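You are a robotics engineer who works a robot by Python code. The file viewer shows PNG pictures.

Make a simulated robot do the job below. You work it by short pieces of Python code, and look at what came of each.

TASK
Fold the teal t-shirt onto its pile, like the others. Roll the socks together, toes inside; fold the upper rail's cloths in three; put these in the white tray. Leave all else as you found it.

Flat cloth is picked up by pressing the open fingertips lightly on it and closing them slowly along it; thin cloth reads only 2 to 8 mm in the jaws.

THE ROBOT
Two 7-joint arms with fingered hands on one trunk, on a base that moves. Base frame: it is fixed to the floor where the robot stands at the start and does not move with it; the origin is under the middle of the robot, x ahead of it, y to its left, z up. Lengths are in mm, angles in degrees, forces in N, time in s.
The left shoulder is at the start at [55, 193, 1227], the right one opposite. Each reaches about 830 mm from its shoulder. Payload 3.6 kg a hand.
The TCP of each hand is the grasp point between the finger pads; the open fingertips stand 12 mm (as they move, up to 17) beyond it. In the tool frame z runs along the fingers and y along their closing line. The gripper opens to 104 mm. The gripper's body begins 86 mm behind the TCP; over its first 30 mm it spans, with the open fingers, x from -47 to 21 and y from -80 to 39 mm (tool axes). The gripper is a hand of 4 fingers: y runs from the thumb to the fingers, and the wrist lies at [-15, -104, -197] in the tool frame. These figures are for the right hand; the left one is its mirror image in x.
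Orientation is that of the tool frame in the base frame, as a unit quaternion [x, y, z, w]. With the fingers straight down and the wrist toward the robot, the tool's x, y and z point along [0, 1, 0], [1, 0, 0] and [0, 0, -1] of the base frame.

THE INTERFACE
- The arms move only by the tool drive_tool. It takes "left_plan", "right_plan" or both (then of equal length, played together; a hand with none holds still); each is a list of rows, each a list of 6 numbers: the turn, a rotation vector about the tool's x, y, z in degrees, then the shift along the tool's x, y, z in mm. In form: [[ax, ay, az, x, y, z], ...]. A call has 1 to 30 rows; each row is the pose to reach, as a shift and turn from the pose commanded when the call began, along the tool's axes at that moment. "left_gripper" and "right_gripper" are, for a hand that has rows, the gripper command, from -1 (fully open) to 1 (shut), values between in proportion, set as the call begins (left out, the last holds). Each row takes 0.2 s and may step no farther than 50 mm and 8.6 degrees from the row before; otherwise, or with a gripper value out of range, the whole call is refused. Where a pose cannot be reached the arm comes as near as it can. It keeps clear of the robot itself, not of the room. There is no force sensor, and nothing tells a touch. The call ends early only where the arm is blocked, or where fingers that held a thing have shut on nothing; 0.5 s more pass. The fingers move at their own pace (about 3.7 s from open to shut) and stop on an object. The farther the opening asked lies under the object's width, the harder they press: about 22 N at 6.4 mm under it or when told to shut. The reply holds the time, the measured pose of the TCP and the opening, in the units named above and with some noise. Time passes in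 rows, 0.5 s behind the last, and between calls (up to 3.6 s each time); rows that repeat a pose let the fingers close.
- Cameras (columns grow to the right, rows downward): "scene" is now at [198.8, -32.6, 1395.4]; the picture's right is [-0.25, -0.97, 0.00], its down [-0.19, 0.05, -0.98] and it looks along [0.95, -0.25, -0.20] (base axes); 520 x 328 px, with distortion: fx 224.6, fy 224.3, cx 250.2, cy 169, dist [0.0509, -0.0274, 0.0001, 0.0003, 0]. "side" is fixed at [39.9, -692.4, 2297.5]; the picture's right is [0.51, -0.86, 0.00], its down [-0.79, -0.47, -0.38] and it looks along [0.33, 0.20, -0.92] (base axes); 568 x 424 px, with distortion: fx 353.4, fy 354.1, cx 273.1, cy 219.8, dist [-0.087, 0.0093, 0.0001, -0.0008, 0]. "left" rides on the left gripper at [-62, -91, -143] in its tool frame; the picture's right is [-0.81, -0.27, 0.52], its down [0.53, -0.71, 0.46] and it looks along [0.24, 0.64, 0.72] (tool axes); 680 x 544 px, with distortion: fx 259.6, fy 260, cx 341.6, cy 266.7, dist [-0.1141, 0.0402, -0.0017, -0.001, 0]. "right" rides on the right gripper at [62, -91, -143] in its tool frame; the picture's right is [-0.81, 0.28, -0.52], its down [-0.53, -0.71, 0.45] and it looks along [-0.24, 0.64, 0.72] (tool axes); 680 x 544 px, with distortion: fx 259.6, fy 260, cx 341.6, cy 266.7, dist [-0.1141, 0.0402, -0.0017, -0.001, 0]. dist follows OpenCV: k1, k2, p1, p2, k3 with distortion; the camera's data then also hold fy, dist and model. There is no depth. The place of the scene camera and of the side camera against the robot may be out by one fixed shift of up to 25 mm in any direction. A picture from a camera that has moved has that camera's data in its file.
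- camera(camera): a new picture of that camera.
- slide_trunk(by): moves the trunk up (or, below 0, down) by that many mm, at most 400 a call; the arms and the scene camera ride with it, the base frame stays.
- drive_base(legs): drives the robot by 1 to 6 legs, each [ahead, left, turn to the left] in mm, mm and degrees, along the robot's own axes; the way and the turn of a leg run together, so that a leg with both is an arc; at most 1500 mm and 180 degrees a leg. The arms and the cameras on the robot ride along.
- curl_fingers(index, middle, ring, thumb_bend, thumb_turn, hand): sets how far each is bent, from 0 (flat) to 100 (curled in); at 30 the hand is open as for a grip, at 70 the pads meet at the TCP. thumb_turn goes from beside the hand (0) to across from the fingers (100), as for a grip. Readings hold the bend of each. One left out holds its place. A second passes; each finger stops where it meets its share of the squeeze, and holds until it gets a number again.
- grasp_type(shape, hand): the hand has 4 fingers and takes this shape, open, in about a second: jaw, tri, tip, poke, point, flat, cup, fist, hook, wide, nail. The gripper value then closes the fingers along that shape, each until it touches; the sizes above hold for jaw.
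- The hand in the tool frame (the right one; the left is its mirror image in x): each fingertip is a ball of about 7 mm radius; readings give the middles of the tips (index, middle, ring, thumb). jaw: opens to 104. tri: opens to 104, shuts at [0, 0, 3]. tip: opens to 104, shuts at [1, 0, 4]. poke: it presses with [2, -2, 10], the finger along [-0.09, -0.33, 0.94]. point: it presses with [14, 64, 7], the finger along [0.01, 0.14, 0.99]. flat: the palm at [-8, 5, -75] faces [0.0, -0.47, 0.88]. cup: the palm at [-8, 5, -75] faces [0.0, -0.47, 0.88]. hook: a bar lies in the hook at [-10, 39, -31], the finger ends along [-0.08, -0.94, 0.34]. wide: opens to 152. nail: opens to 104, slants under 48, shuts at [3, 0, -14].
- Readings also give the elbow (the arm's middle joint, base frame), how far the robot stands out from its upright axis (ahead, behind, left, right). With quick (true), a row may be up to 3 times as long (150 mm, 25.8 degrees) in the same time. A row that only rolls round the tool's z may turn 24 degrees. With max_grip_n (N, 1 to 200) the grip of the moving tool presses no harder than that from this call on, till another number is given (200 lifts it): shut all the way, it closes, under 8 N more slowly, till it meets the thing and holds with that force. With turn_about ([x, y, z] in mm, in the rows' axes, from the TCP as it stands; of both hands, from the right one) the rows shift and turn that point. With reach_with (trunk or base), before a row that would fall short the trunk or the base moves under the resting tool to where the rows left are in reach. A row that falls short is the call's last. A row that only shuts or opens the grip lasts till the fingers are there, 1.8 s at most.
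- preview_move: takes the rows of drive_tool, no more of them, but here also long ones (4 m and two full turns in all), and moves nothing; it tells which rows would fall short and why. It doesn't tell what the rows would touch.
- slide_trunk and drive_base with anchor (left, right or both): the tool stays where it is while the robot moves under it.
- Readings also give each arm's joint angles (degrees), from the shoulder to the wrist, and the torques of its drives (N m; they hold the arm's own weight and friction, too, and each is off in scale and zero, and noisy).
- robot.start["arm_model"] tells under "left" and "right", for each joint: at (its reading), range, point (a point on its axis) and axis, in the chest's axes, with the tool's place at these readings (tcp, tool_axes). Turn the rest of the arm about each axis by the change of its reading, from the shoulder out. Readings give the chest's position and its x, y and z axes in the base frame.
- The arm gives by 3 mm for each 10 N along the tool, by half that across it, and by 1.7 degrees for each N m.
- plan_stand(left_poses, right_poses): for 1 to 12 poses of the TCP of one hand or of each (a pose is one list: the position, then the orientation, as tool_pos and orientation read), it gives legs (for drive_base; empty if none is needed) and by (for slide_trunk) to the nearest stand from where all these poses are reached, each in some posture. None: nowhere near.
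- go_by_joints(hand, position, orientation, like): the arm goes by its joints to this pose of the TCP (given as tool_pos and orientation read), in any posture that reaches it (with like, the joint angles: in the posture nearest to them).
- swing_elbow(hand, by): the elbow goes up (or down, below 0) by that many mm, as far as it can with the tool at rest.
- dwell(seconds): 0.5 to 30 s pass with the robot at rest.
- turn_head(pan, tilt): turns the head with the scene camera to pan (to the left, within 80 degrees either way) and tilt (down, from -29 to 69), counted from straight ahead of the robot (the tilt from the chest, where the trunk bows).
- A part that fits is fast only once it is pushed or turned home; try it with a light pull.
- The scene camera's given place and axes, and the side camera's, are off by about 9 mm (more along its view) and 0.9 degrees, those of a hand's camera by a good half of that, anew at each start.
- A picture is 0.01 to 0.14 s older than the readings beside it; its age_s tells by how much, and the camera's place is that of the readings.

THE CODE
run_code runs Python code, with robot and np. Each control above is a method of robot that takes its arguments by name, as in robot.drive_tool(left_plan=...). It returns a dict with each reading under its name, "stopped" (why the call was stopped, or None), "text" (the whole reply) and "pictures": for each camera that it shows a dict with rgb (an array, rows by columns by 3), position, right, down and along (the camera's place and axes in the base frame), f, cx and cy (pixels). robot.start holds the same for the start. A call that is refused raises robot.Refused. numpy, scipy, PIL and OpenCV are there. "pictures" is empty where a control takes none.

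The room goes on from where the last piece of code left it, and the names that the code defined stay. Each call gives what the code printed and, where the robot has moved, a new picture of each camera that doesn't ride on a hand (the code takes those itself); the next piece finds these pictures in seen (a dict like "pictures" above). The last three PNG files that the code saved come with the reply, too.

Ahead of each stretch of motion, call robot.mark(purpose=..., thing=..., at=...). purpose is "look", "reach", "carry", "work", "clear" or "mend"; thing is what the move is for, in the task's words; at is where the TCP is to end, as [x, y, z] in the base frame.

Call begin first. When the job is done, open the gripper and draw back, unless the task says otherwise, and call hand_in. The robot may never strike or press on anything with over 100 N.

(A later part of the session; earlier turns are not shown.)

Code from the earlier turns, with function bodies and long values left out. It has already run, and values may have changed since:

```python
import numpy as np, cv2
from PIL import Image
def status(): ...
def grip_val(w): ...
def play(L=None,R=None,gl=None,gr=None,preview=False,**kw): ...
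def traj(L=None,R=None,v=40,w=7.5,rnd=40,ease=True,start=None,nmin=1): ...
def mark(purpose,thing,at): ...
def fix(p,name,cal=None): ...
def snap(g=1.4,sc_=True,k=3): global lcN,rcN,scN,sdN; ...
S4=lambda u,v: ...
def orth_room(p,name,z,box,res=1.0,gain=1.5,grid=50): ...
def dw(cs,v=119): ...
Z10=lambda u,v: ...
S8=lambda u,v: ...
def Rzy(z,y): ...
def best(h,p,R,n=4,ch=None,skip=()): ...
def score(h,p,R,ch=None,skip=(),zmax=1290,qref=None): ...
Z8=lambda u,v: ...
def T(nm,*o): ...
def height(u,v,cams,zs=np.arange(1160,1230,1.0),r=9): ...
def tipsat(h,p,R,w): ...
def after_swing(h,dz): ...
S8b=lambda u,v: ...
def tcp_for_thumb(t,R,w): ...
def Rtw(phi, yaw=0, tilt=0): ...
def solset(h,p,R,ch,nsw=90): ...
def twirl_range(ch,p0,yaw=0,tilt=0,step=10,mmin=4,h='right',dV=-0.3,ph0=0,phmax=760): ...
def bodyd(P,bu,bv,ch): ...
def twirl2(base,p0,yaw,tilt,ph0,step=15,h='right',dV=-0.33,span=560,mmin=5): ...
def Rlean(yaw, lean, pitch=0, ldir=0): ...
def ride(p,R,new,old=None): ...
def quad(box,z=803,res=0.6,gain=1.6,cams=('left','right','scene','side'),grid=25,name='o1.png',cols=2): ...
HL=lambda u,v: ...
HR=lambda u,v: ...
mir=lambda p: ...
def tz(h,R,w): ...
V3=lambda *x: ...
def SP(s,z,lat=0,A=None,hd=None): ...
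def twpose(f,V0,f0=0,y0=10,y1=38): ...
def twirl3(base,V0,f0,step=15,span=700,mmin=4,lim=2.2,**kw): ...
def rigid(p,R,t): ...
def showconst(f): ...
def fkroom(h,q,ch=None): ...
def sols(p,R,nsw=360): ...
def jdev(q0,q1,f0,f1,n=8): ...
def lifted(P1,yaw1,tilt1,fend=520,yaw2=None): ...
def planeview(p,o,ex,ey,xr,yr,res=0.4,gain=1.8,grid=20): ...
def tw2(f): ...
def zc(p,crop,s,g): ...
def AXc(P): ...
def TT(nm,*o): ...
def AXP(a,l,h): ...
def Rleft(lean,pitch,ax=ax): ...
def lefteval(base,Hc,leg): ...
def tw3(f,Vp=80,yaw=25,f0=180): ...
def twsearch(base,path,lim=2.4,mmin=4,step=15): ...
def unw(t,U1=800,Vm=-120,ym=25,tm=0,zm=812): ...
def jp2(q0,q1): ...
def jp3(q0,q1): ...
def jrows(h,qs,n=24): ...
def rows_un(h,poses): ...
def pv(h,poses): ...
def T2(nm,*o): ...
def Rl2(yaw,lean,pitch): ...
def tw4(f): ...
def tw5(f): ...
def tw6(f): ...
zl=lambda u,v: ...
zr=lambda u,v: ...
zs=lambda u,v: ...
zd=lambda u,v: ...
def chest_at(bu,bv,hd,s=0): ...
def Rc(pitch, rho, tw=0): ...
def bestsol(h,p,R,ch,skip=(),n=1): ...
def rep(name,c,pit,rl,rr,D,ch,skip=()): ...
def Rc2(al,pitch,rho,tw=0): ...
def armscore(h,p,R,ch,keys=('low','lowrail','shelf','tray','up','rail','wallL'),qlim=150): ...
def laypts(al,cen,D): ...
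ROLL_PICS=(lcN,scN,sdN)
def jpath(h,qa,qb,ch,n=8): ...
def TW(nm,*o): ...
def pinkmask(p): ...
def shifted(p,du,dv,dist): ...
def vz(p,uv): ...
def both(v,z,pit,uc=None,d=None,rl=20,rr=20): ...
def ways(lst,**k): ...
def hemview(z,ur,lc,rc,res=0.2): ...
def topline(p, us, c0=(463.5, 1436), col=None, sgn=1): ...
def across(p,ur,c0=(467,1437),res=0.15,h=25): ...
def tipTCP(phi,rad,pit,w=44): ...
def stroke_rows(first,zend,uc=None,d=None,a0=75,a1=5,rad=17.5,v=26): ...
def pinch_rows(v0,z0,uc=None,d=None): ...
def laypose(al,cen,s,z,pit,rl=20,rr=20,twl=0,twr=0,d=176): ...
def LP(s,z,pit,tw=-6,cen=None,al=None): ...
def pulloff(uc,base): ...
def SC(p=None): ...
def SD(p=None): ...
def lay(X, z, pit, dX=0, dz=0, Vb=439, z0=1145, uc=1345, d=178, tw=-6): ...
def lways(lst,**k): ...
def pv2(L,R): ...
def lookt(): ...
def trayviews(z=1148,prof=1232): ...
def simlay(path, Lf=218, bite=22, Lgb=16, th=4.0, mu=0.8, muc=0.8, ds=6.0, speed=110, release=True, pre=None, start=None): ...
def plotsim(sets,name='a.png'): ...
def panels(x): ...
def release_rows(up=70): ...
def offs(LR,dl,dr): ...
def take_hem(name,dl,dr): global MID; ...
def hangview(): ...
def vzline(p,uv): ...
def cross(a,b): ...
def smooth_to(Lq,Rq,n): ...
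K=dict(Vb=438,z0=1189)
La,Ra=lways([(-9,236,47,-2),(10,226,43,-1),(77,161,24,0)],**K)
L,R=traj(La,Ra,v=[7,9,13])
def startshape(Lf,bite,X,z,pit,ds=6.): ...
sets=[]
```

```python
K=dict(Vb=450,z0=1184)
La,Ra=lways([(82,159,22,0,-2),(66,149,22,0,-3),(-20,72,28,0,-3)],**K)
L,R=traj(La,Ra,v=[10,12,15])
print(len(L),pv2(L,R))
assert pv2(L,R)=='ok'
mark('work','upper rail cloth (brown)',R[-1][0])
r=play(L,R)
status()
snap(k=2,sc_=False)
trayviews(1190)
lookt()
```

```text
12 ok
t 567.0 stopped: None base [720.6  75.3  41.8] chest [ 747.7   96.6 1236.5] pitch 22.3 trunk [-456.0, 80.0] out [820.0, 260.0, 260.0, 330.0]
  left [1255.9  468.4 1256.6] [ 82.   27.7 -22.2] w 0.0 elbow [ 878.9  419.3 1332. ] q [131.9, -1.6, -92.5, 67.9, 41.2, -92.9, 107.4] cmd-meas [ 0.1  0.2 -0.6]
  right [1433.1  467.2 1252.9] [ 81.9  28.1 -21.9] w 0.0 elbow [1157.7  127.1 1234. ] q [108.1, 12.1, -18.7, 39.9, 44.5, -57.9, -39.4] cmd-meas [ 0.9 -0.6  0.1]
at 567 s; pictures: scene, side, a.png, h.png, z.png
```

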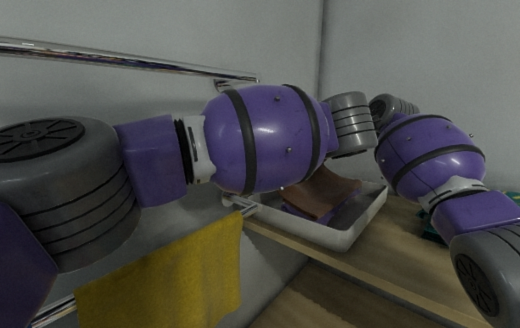

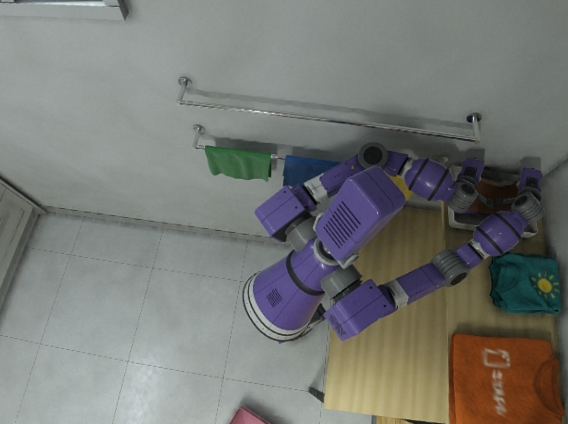

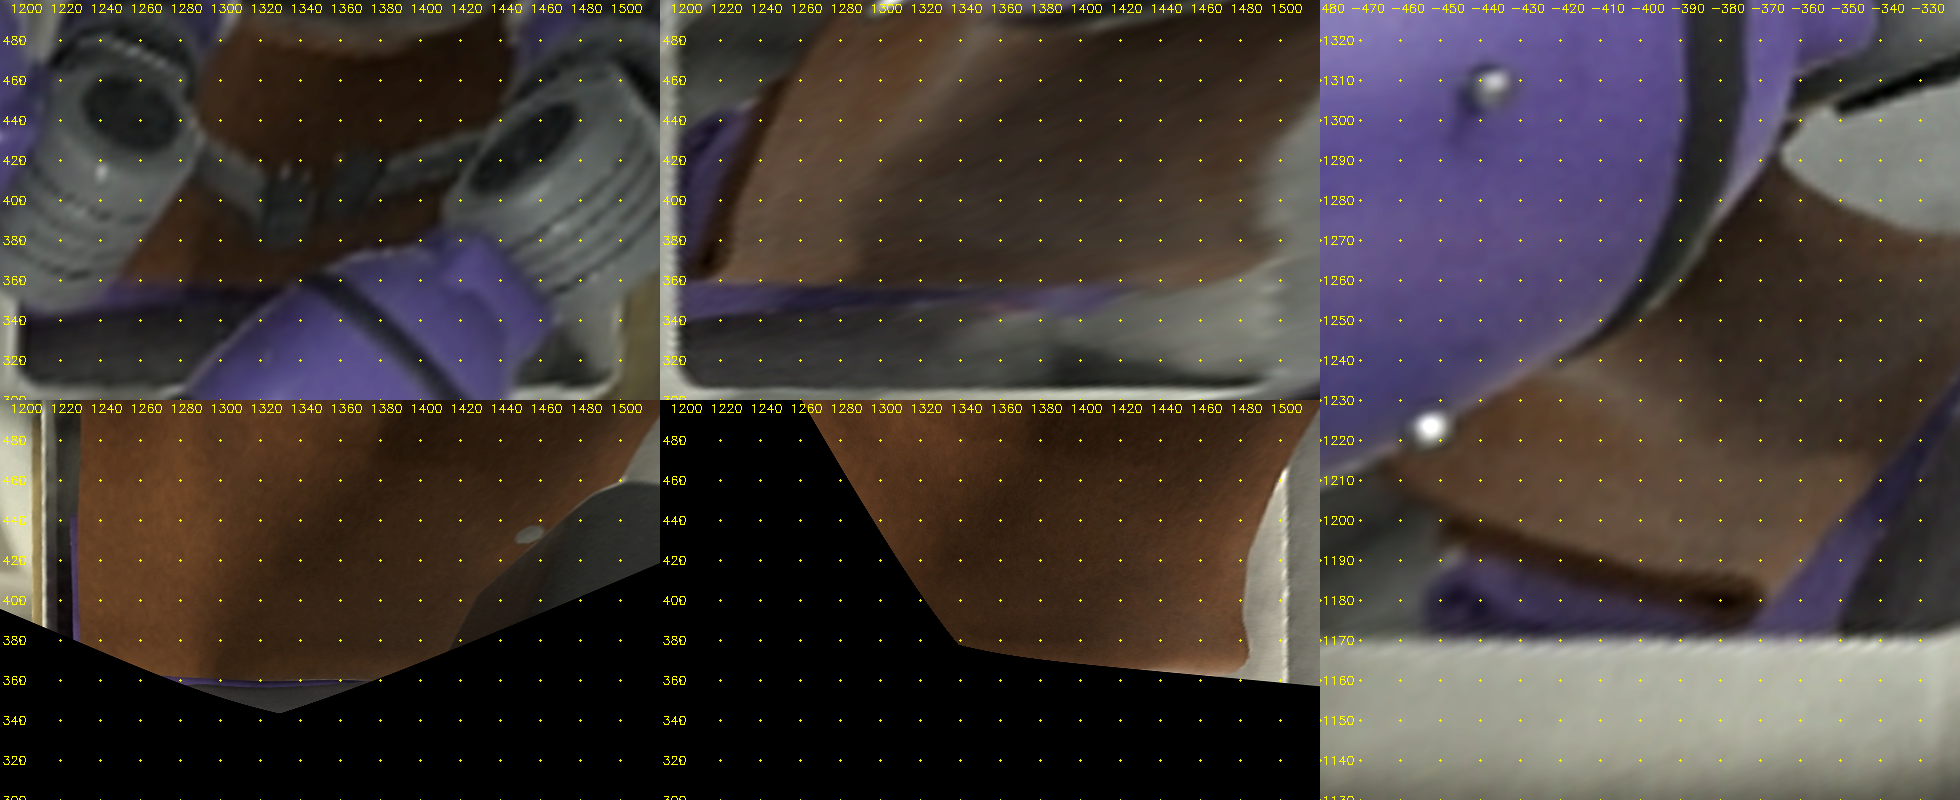

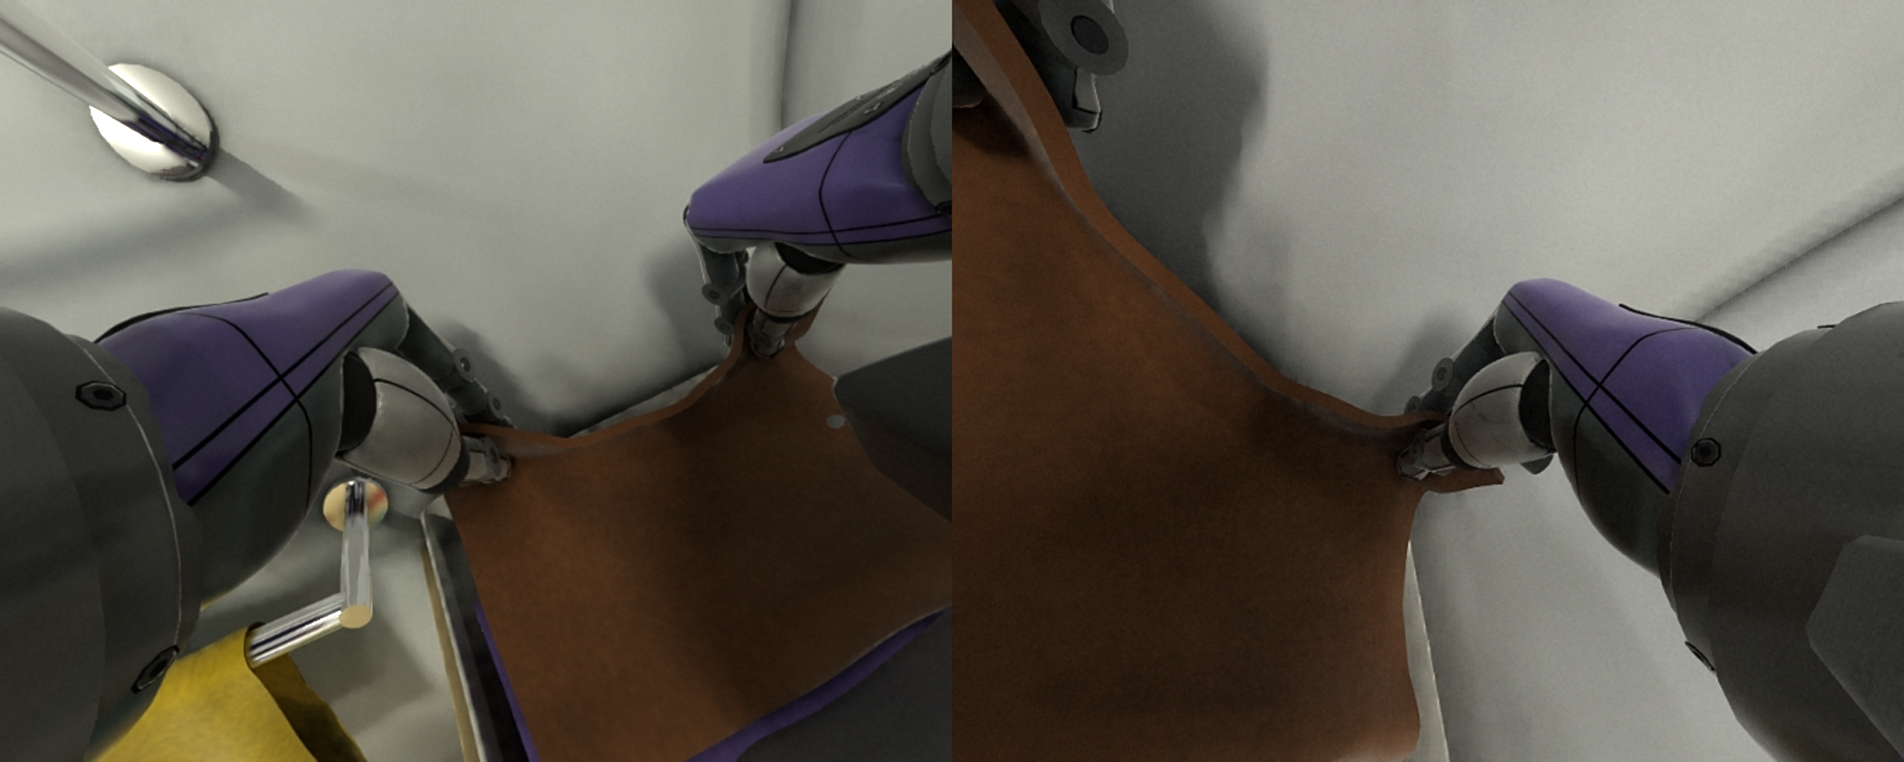

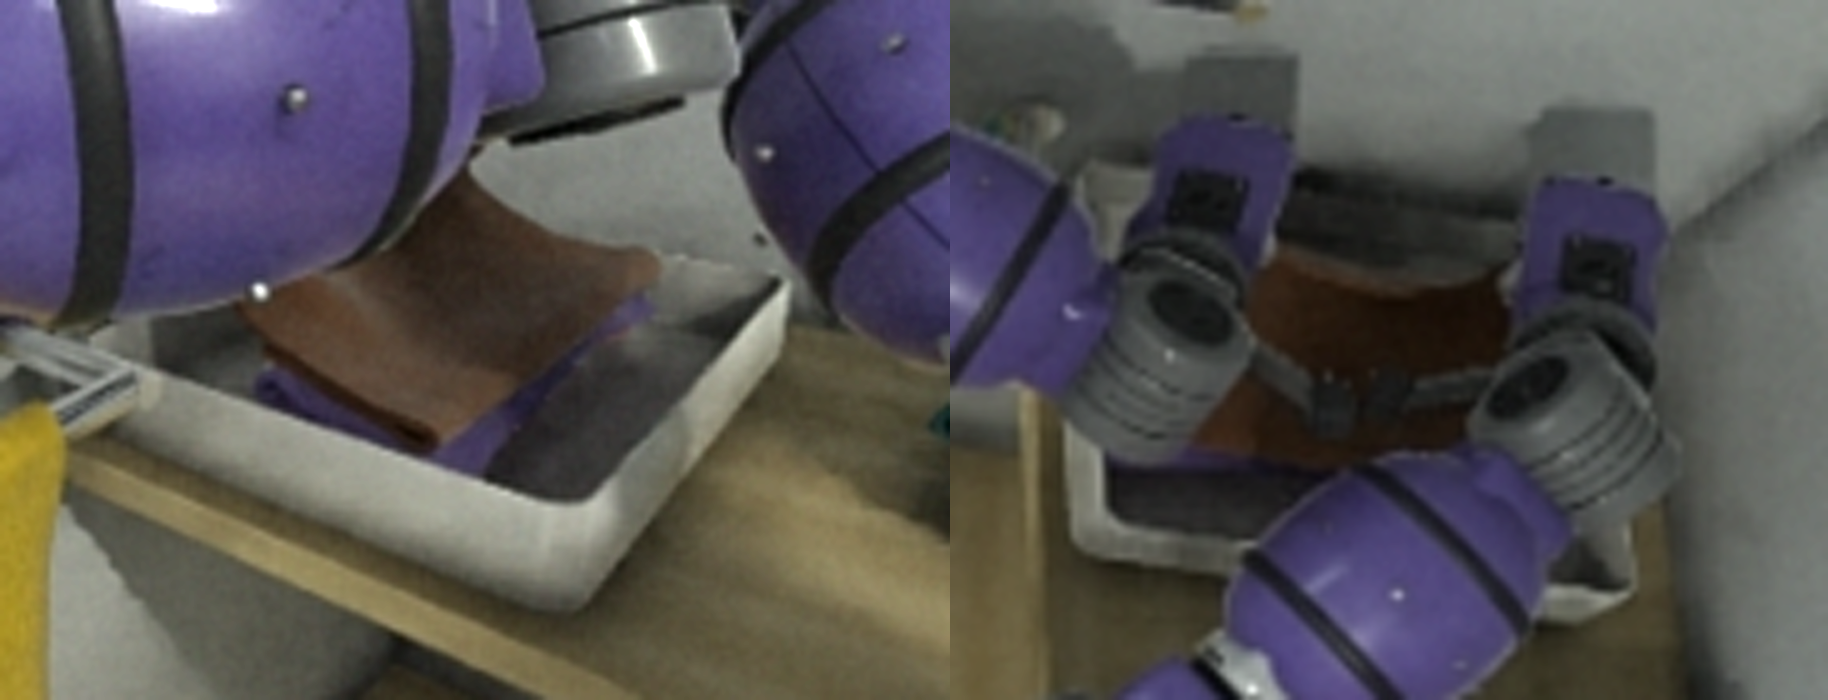

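```python
La,Ra=lways([(3,68,22,0,-2),(27,53,16,0,-2),(44,38,12,-1,-1),(53,29,10,-2,0)],**K)
L,R=traj(La,Ra,v=11)
print(len(L),pv2(L,R))
assert pv2(L,R)=='ok'
mark('work','upper rail cloth (brown)',R[-1][0])
r=play(L,R)
status()
snap(k=2,sc_=False)
trayviews(1200)
lookt()
```

```text
9 ok
t 569.3 stopped: None base [720.7  75.2  41.8] chest [ 748.1   97.1 1235.3] pitch 22.4 trunk [-456.0, 80.0] out [780.0, 260.0, 260.0, 350.0]
  left [1256.   397.4 1213.5] [ 82.   10.1 -21.9] w 0.0 elbow [ 892.7  400.5 1326. ] q [130.9, -5.9, -88.4, 65.6, 55.3, -95.1, 113.0] cmd-meas [-0.  -0.2 -0.5]
  right [1433.   397.2 1213.4] [ 81.9  10.  -22.1] w 0.0 elbow [1170.   104.6 1232. ] q [108.2, 17.2, -23.4, 44.6, 42.1, -75.7, -39.8] cmd-meas [ 1.  -0.  -0.4]
at 569 s; pictures: scene, side, a.png, h.png, z.png
```

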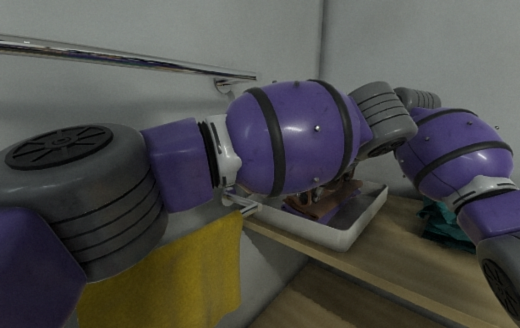

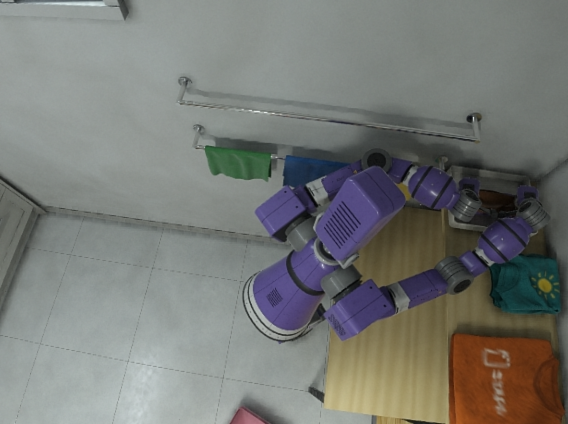

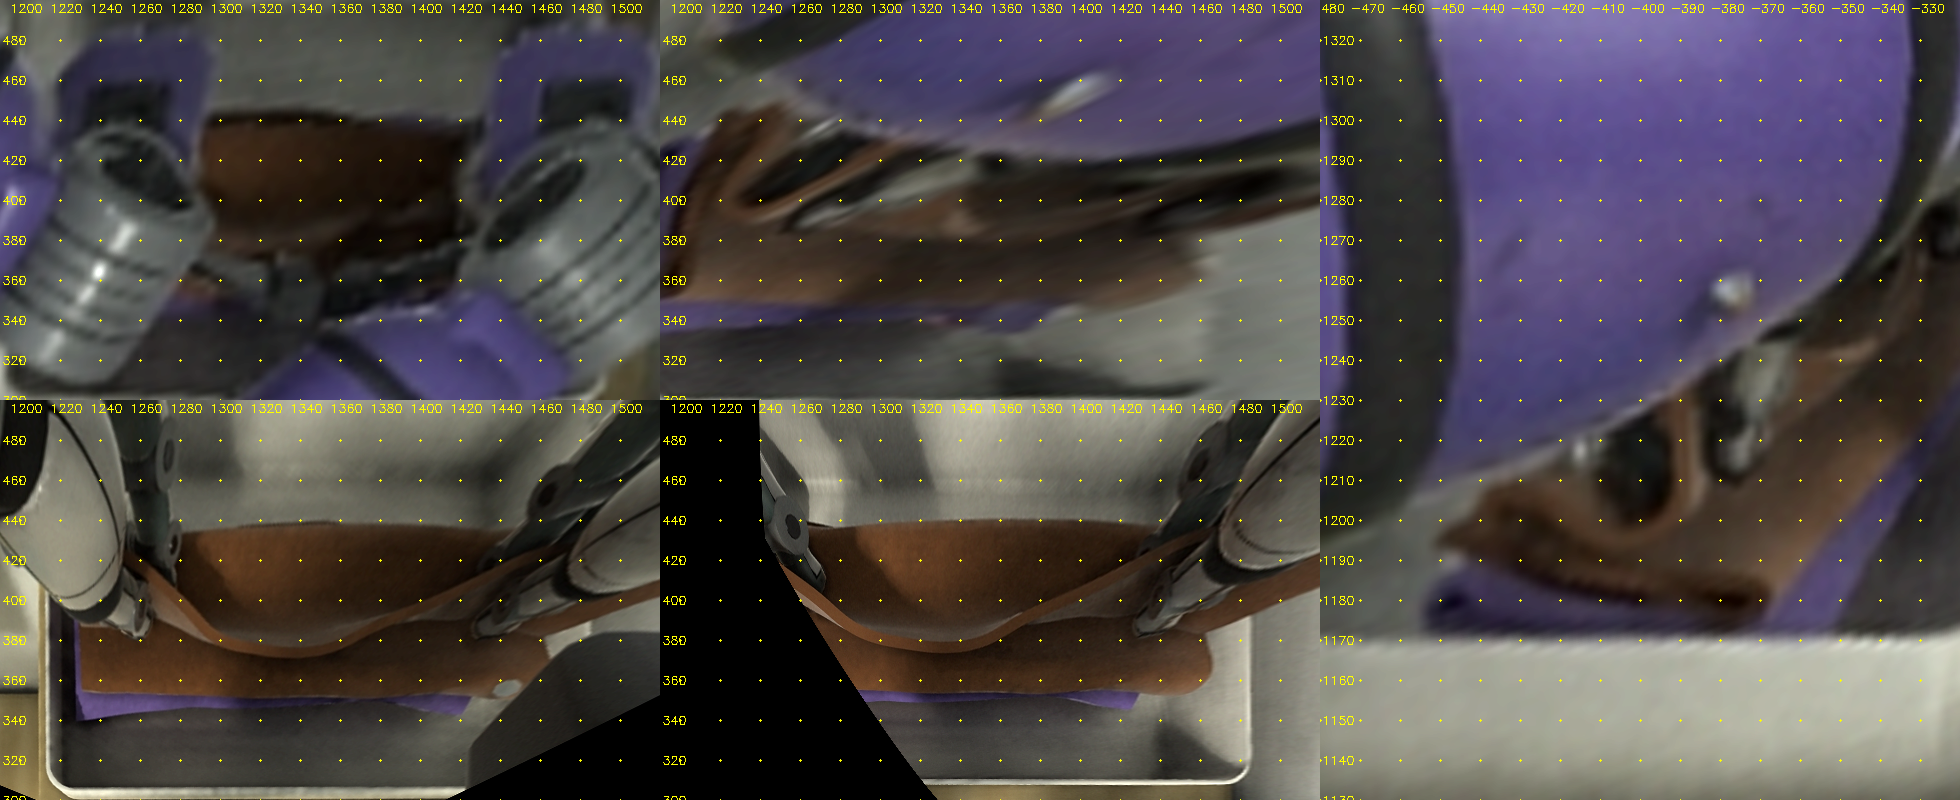

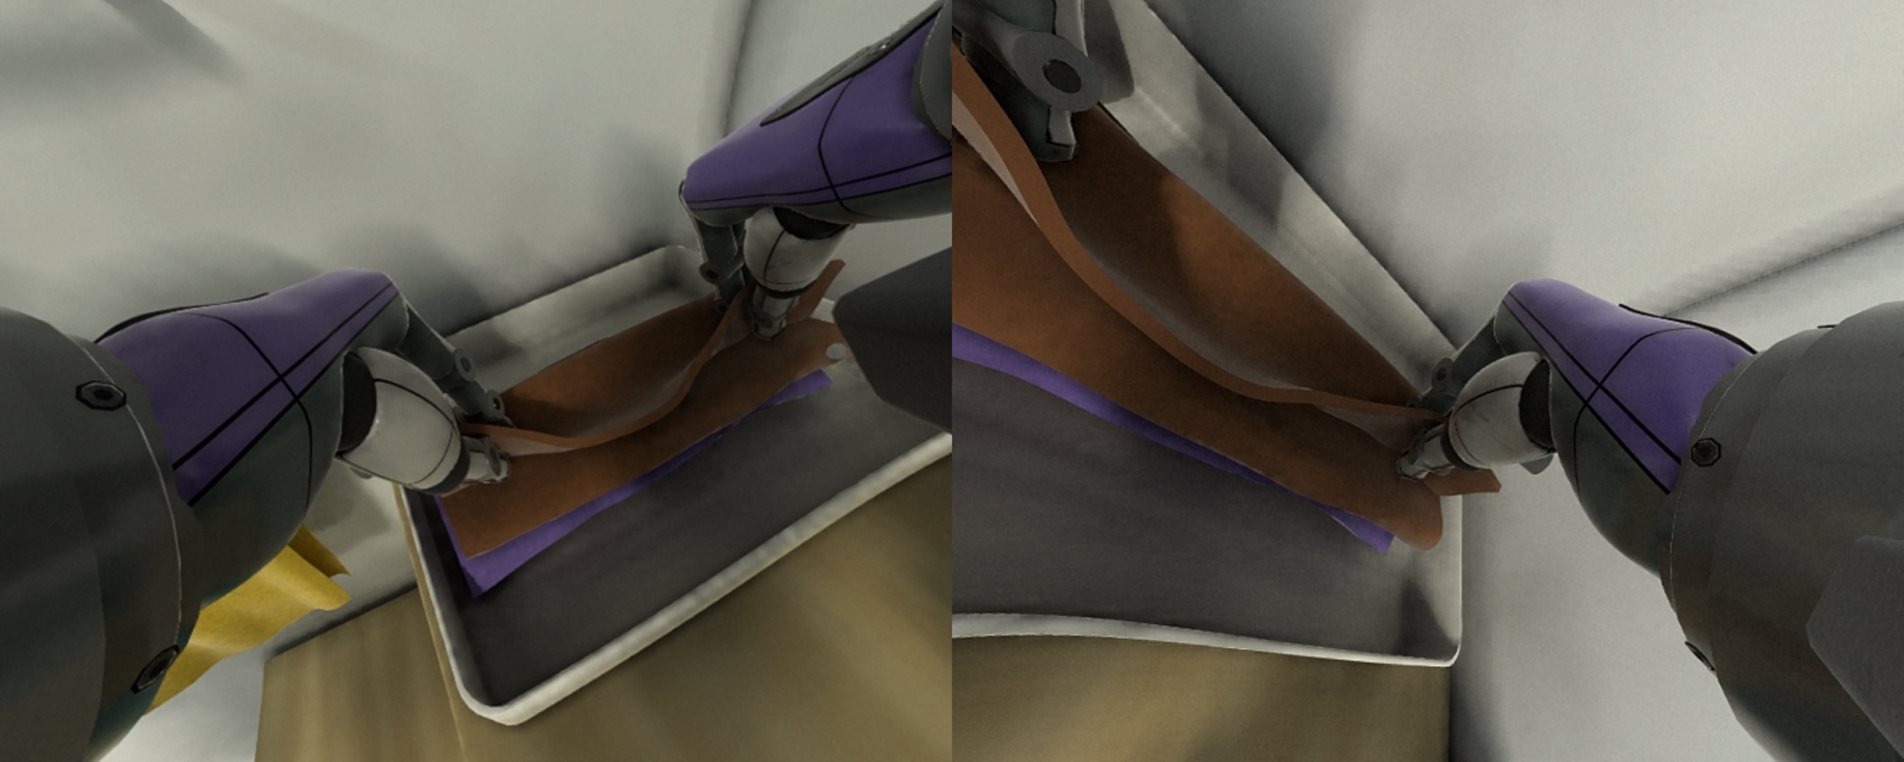

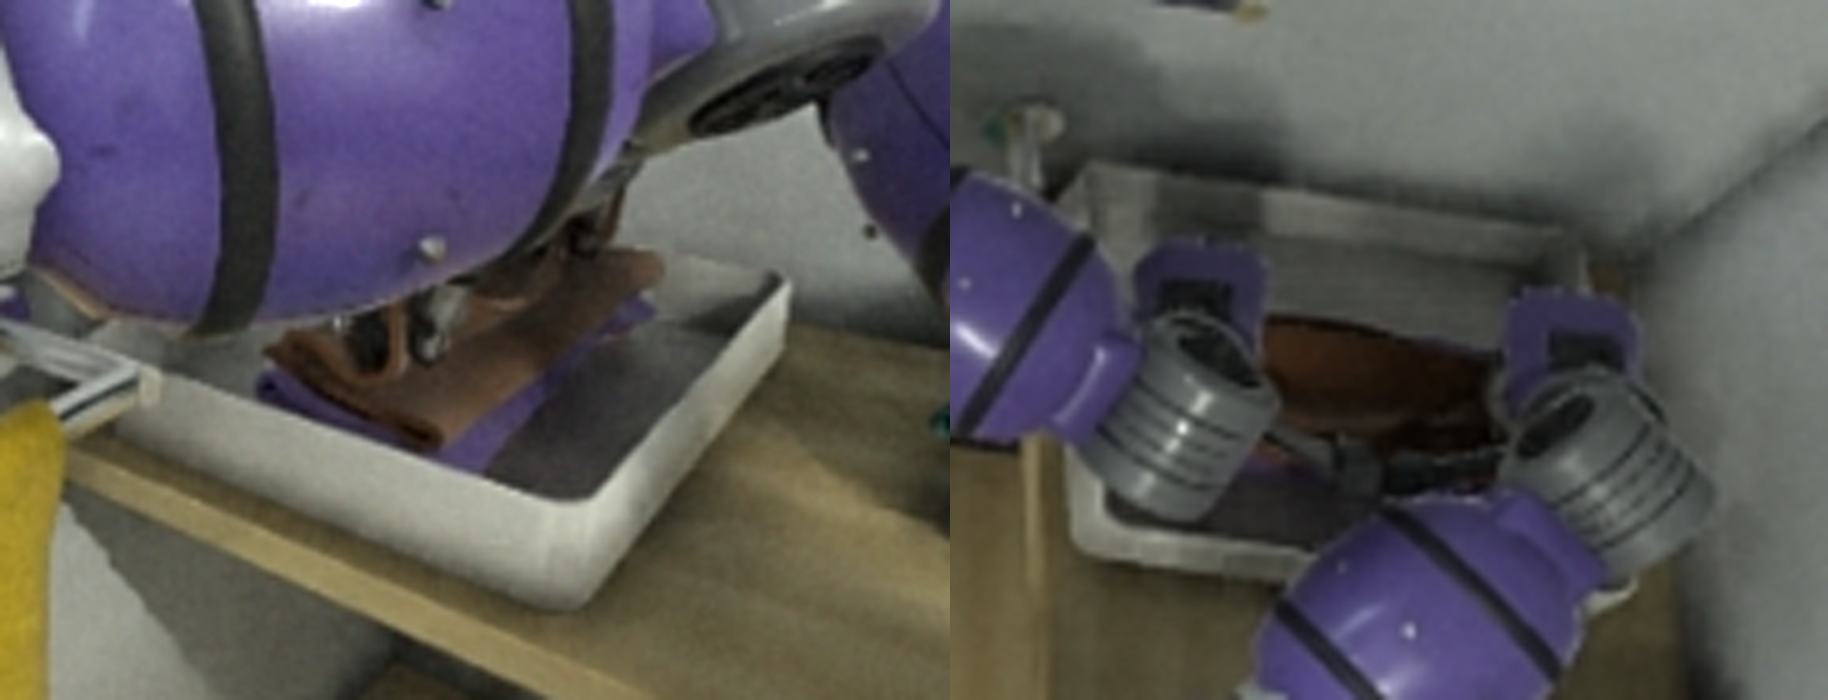

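```python
L,R=release_rows()
print(len(L),pv2(L,R))
assert pv2(L,R)=='ok'
mark('clear','upper rail cloth (brown)',R[-1][0])
r=play(L,R,gl=grip_val(44),gr=grip_val(44))
status()
snap(k=2,sc_=False)
trayviews(1196)
lookt()
```

```text
11 ok
t 572.2 stopped: None base [720.6  75.3  41.8] chest [ 748.    97.1 1235.3] pitch 22.4 trunk [-456.0, 80.0] out [770.0, 260.0, 260.0, 390.0]
  left [1255.6  369.1 1283.5] [ 81.5  21.7 -20.5] w 42.0 elbow [ 900.2  356.2 1359. ] q [138.4, -13.1, -88.6, 60.4, 51.8, -100.1, 107.7] cmd-meas [ 0.4  0.1 -0.5]
  right [1433.2  369.  1283.9] [ 81.6  21.9 -20.5] w 43.5 elbow [1181.6   78.  1231. ] q [107.5, 22.0, -16.5, 54.5, 46.7, -77.0, -36.8] cmd-meas [ 0.8  0.1 -0.9]
at 572 s; pictures: scene, side, a.png, h.png, z.png
```

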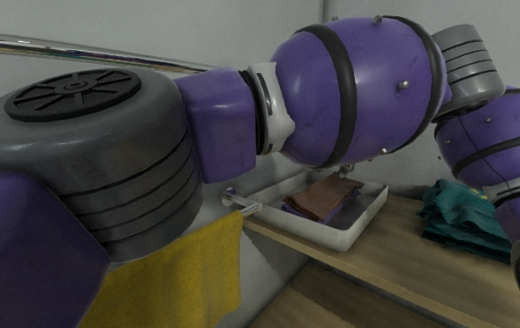

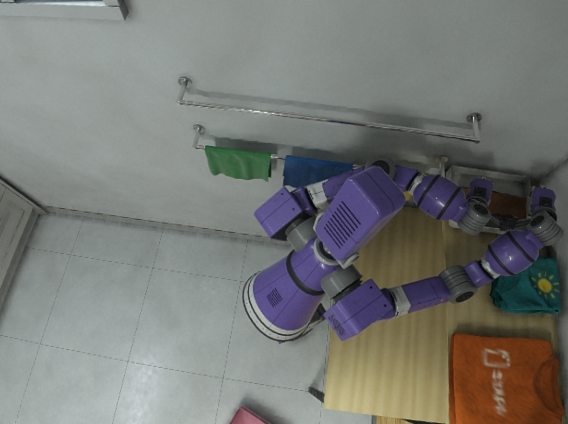

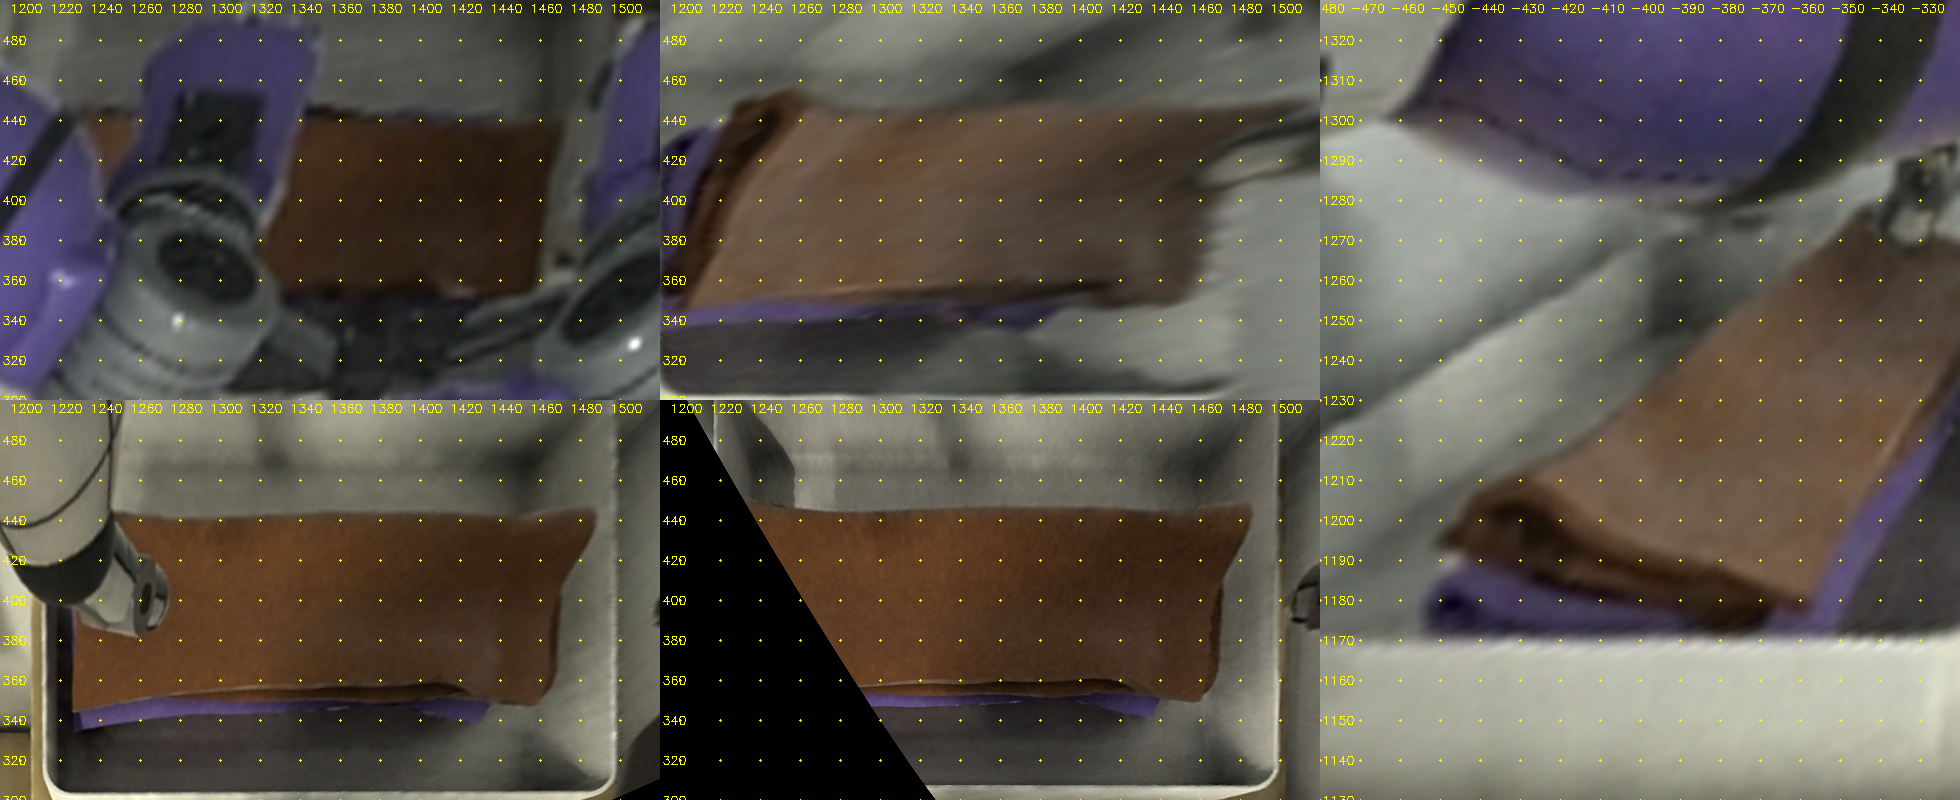

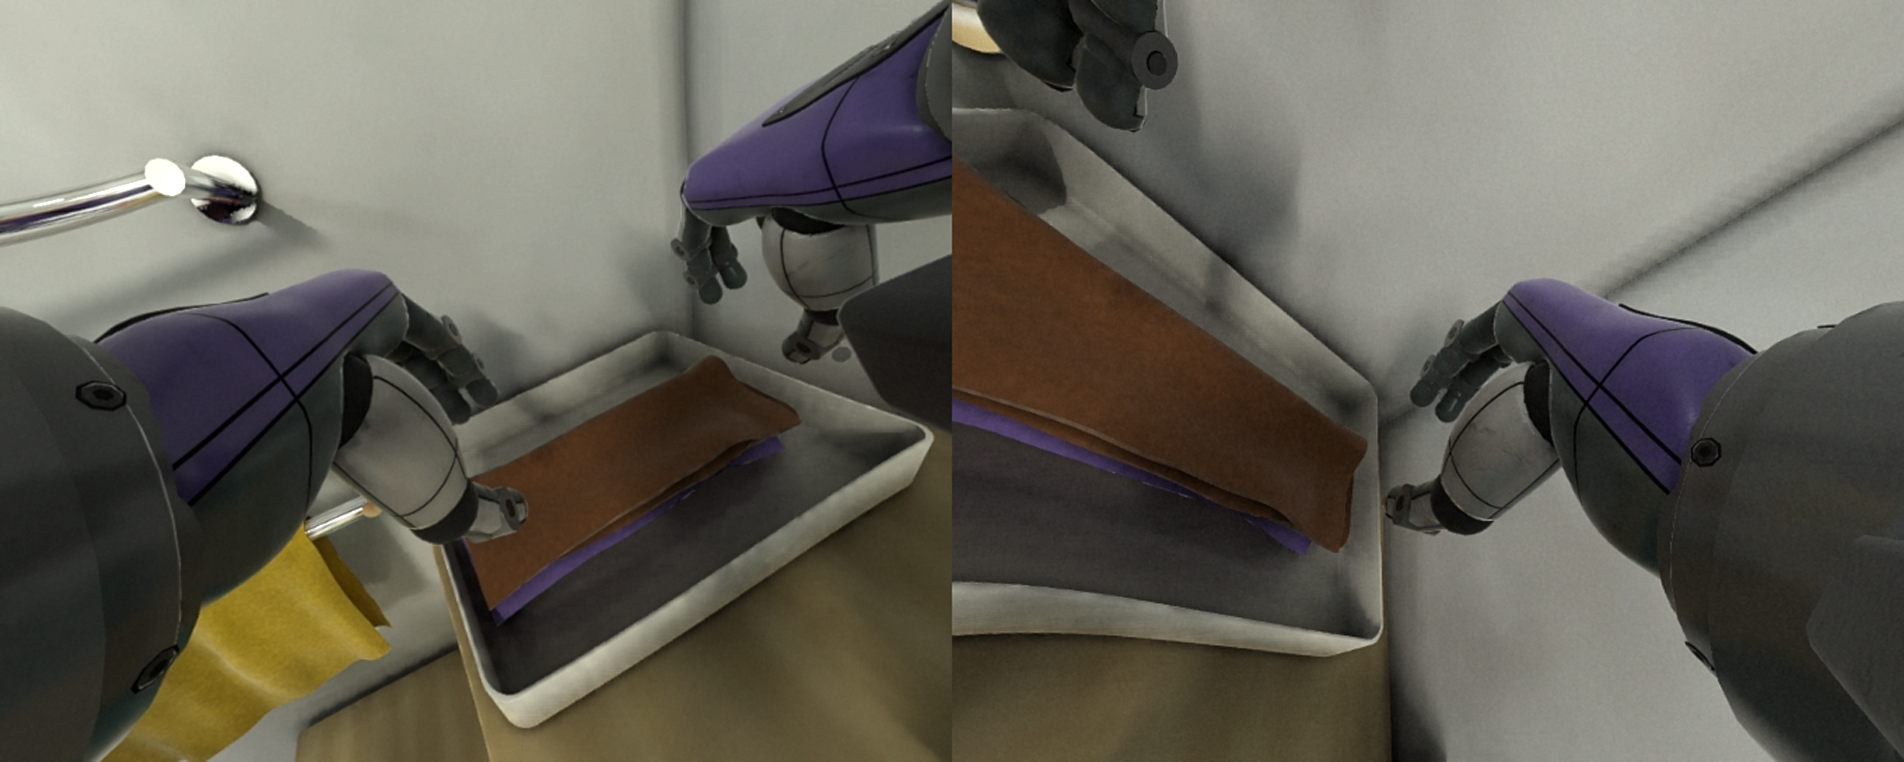

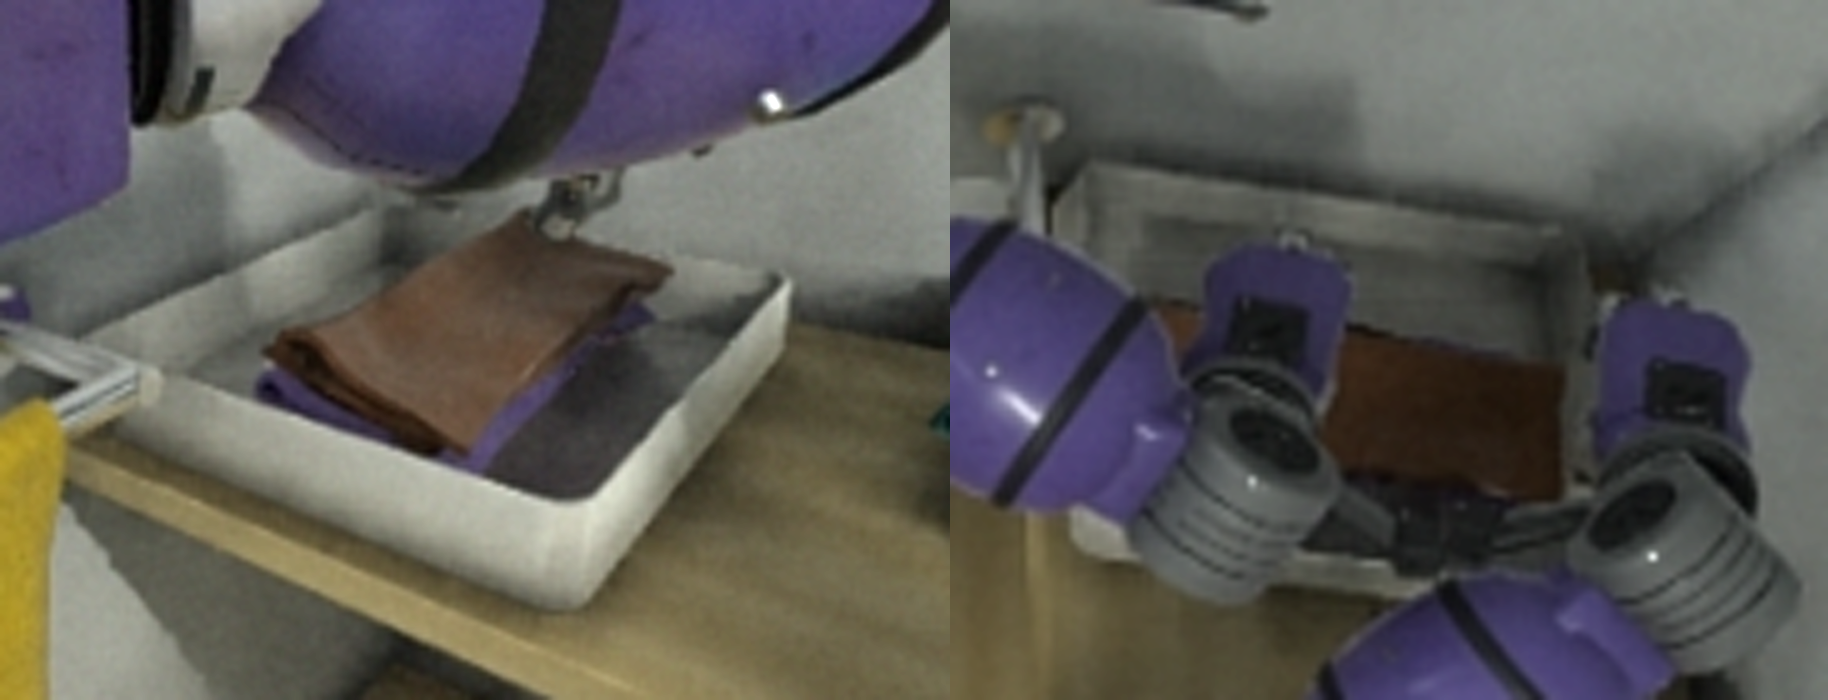

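```python
BROWN_DONE=(lcN,rcN,scN,sdN)
s,d,l,r_=SC(),SD(),fix(lcN,'left'),fix(rcN,'right')
rows=[]
for z in (1145,1187):
    rows.append(np.hstack([planeview(c,V3(0,0,z),V3(1,0,0),V3(0,1,0),(1190,1520),(400,580),0.5,g,20) for c,g in((d,1.5),(s,1.5),(l,1.6))]))
Image.fromarray(np.vstack(rows)).save('a.png')
print(type(ROLL_PICS),len(ROLL_PICS),[type(x) for x in ROLL_PICS])
ims=[np.clip(p['rgb'].astype(float)*1.4,0,255).astype(np.uint8) for p in ROLL_PICS]
print([i.shape for i in ims])
Image.fromarray(np.hstack([cv2.resize(i,(int(i.shape[1]*700/i.shape[0]),700)) for i in ims[:2]])).save('b.png')
if len(ims)>2: Image.fromarray(np.hstack([cv2.resize(i,(int(i.shape[1]*700/i.shape[0]),700)) for i in ims[2:4]])).save('c.png')
```

```text
<class 'tuple'> 3 [<class 'dict'>, <class 'dict'>, <class 'dict'>]
[(544, 680, 3), (328, 520, 3), (424, 568, 3)]
at 572 s; pictures: a.png, b.png, c.png
```

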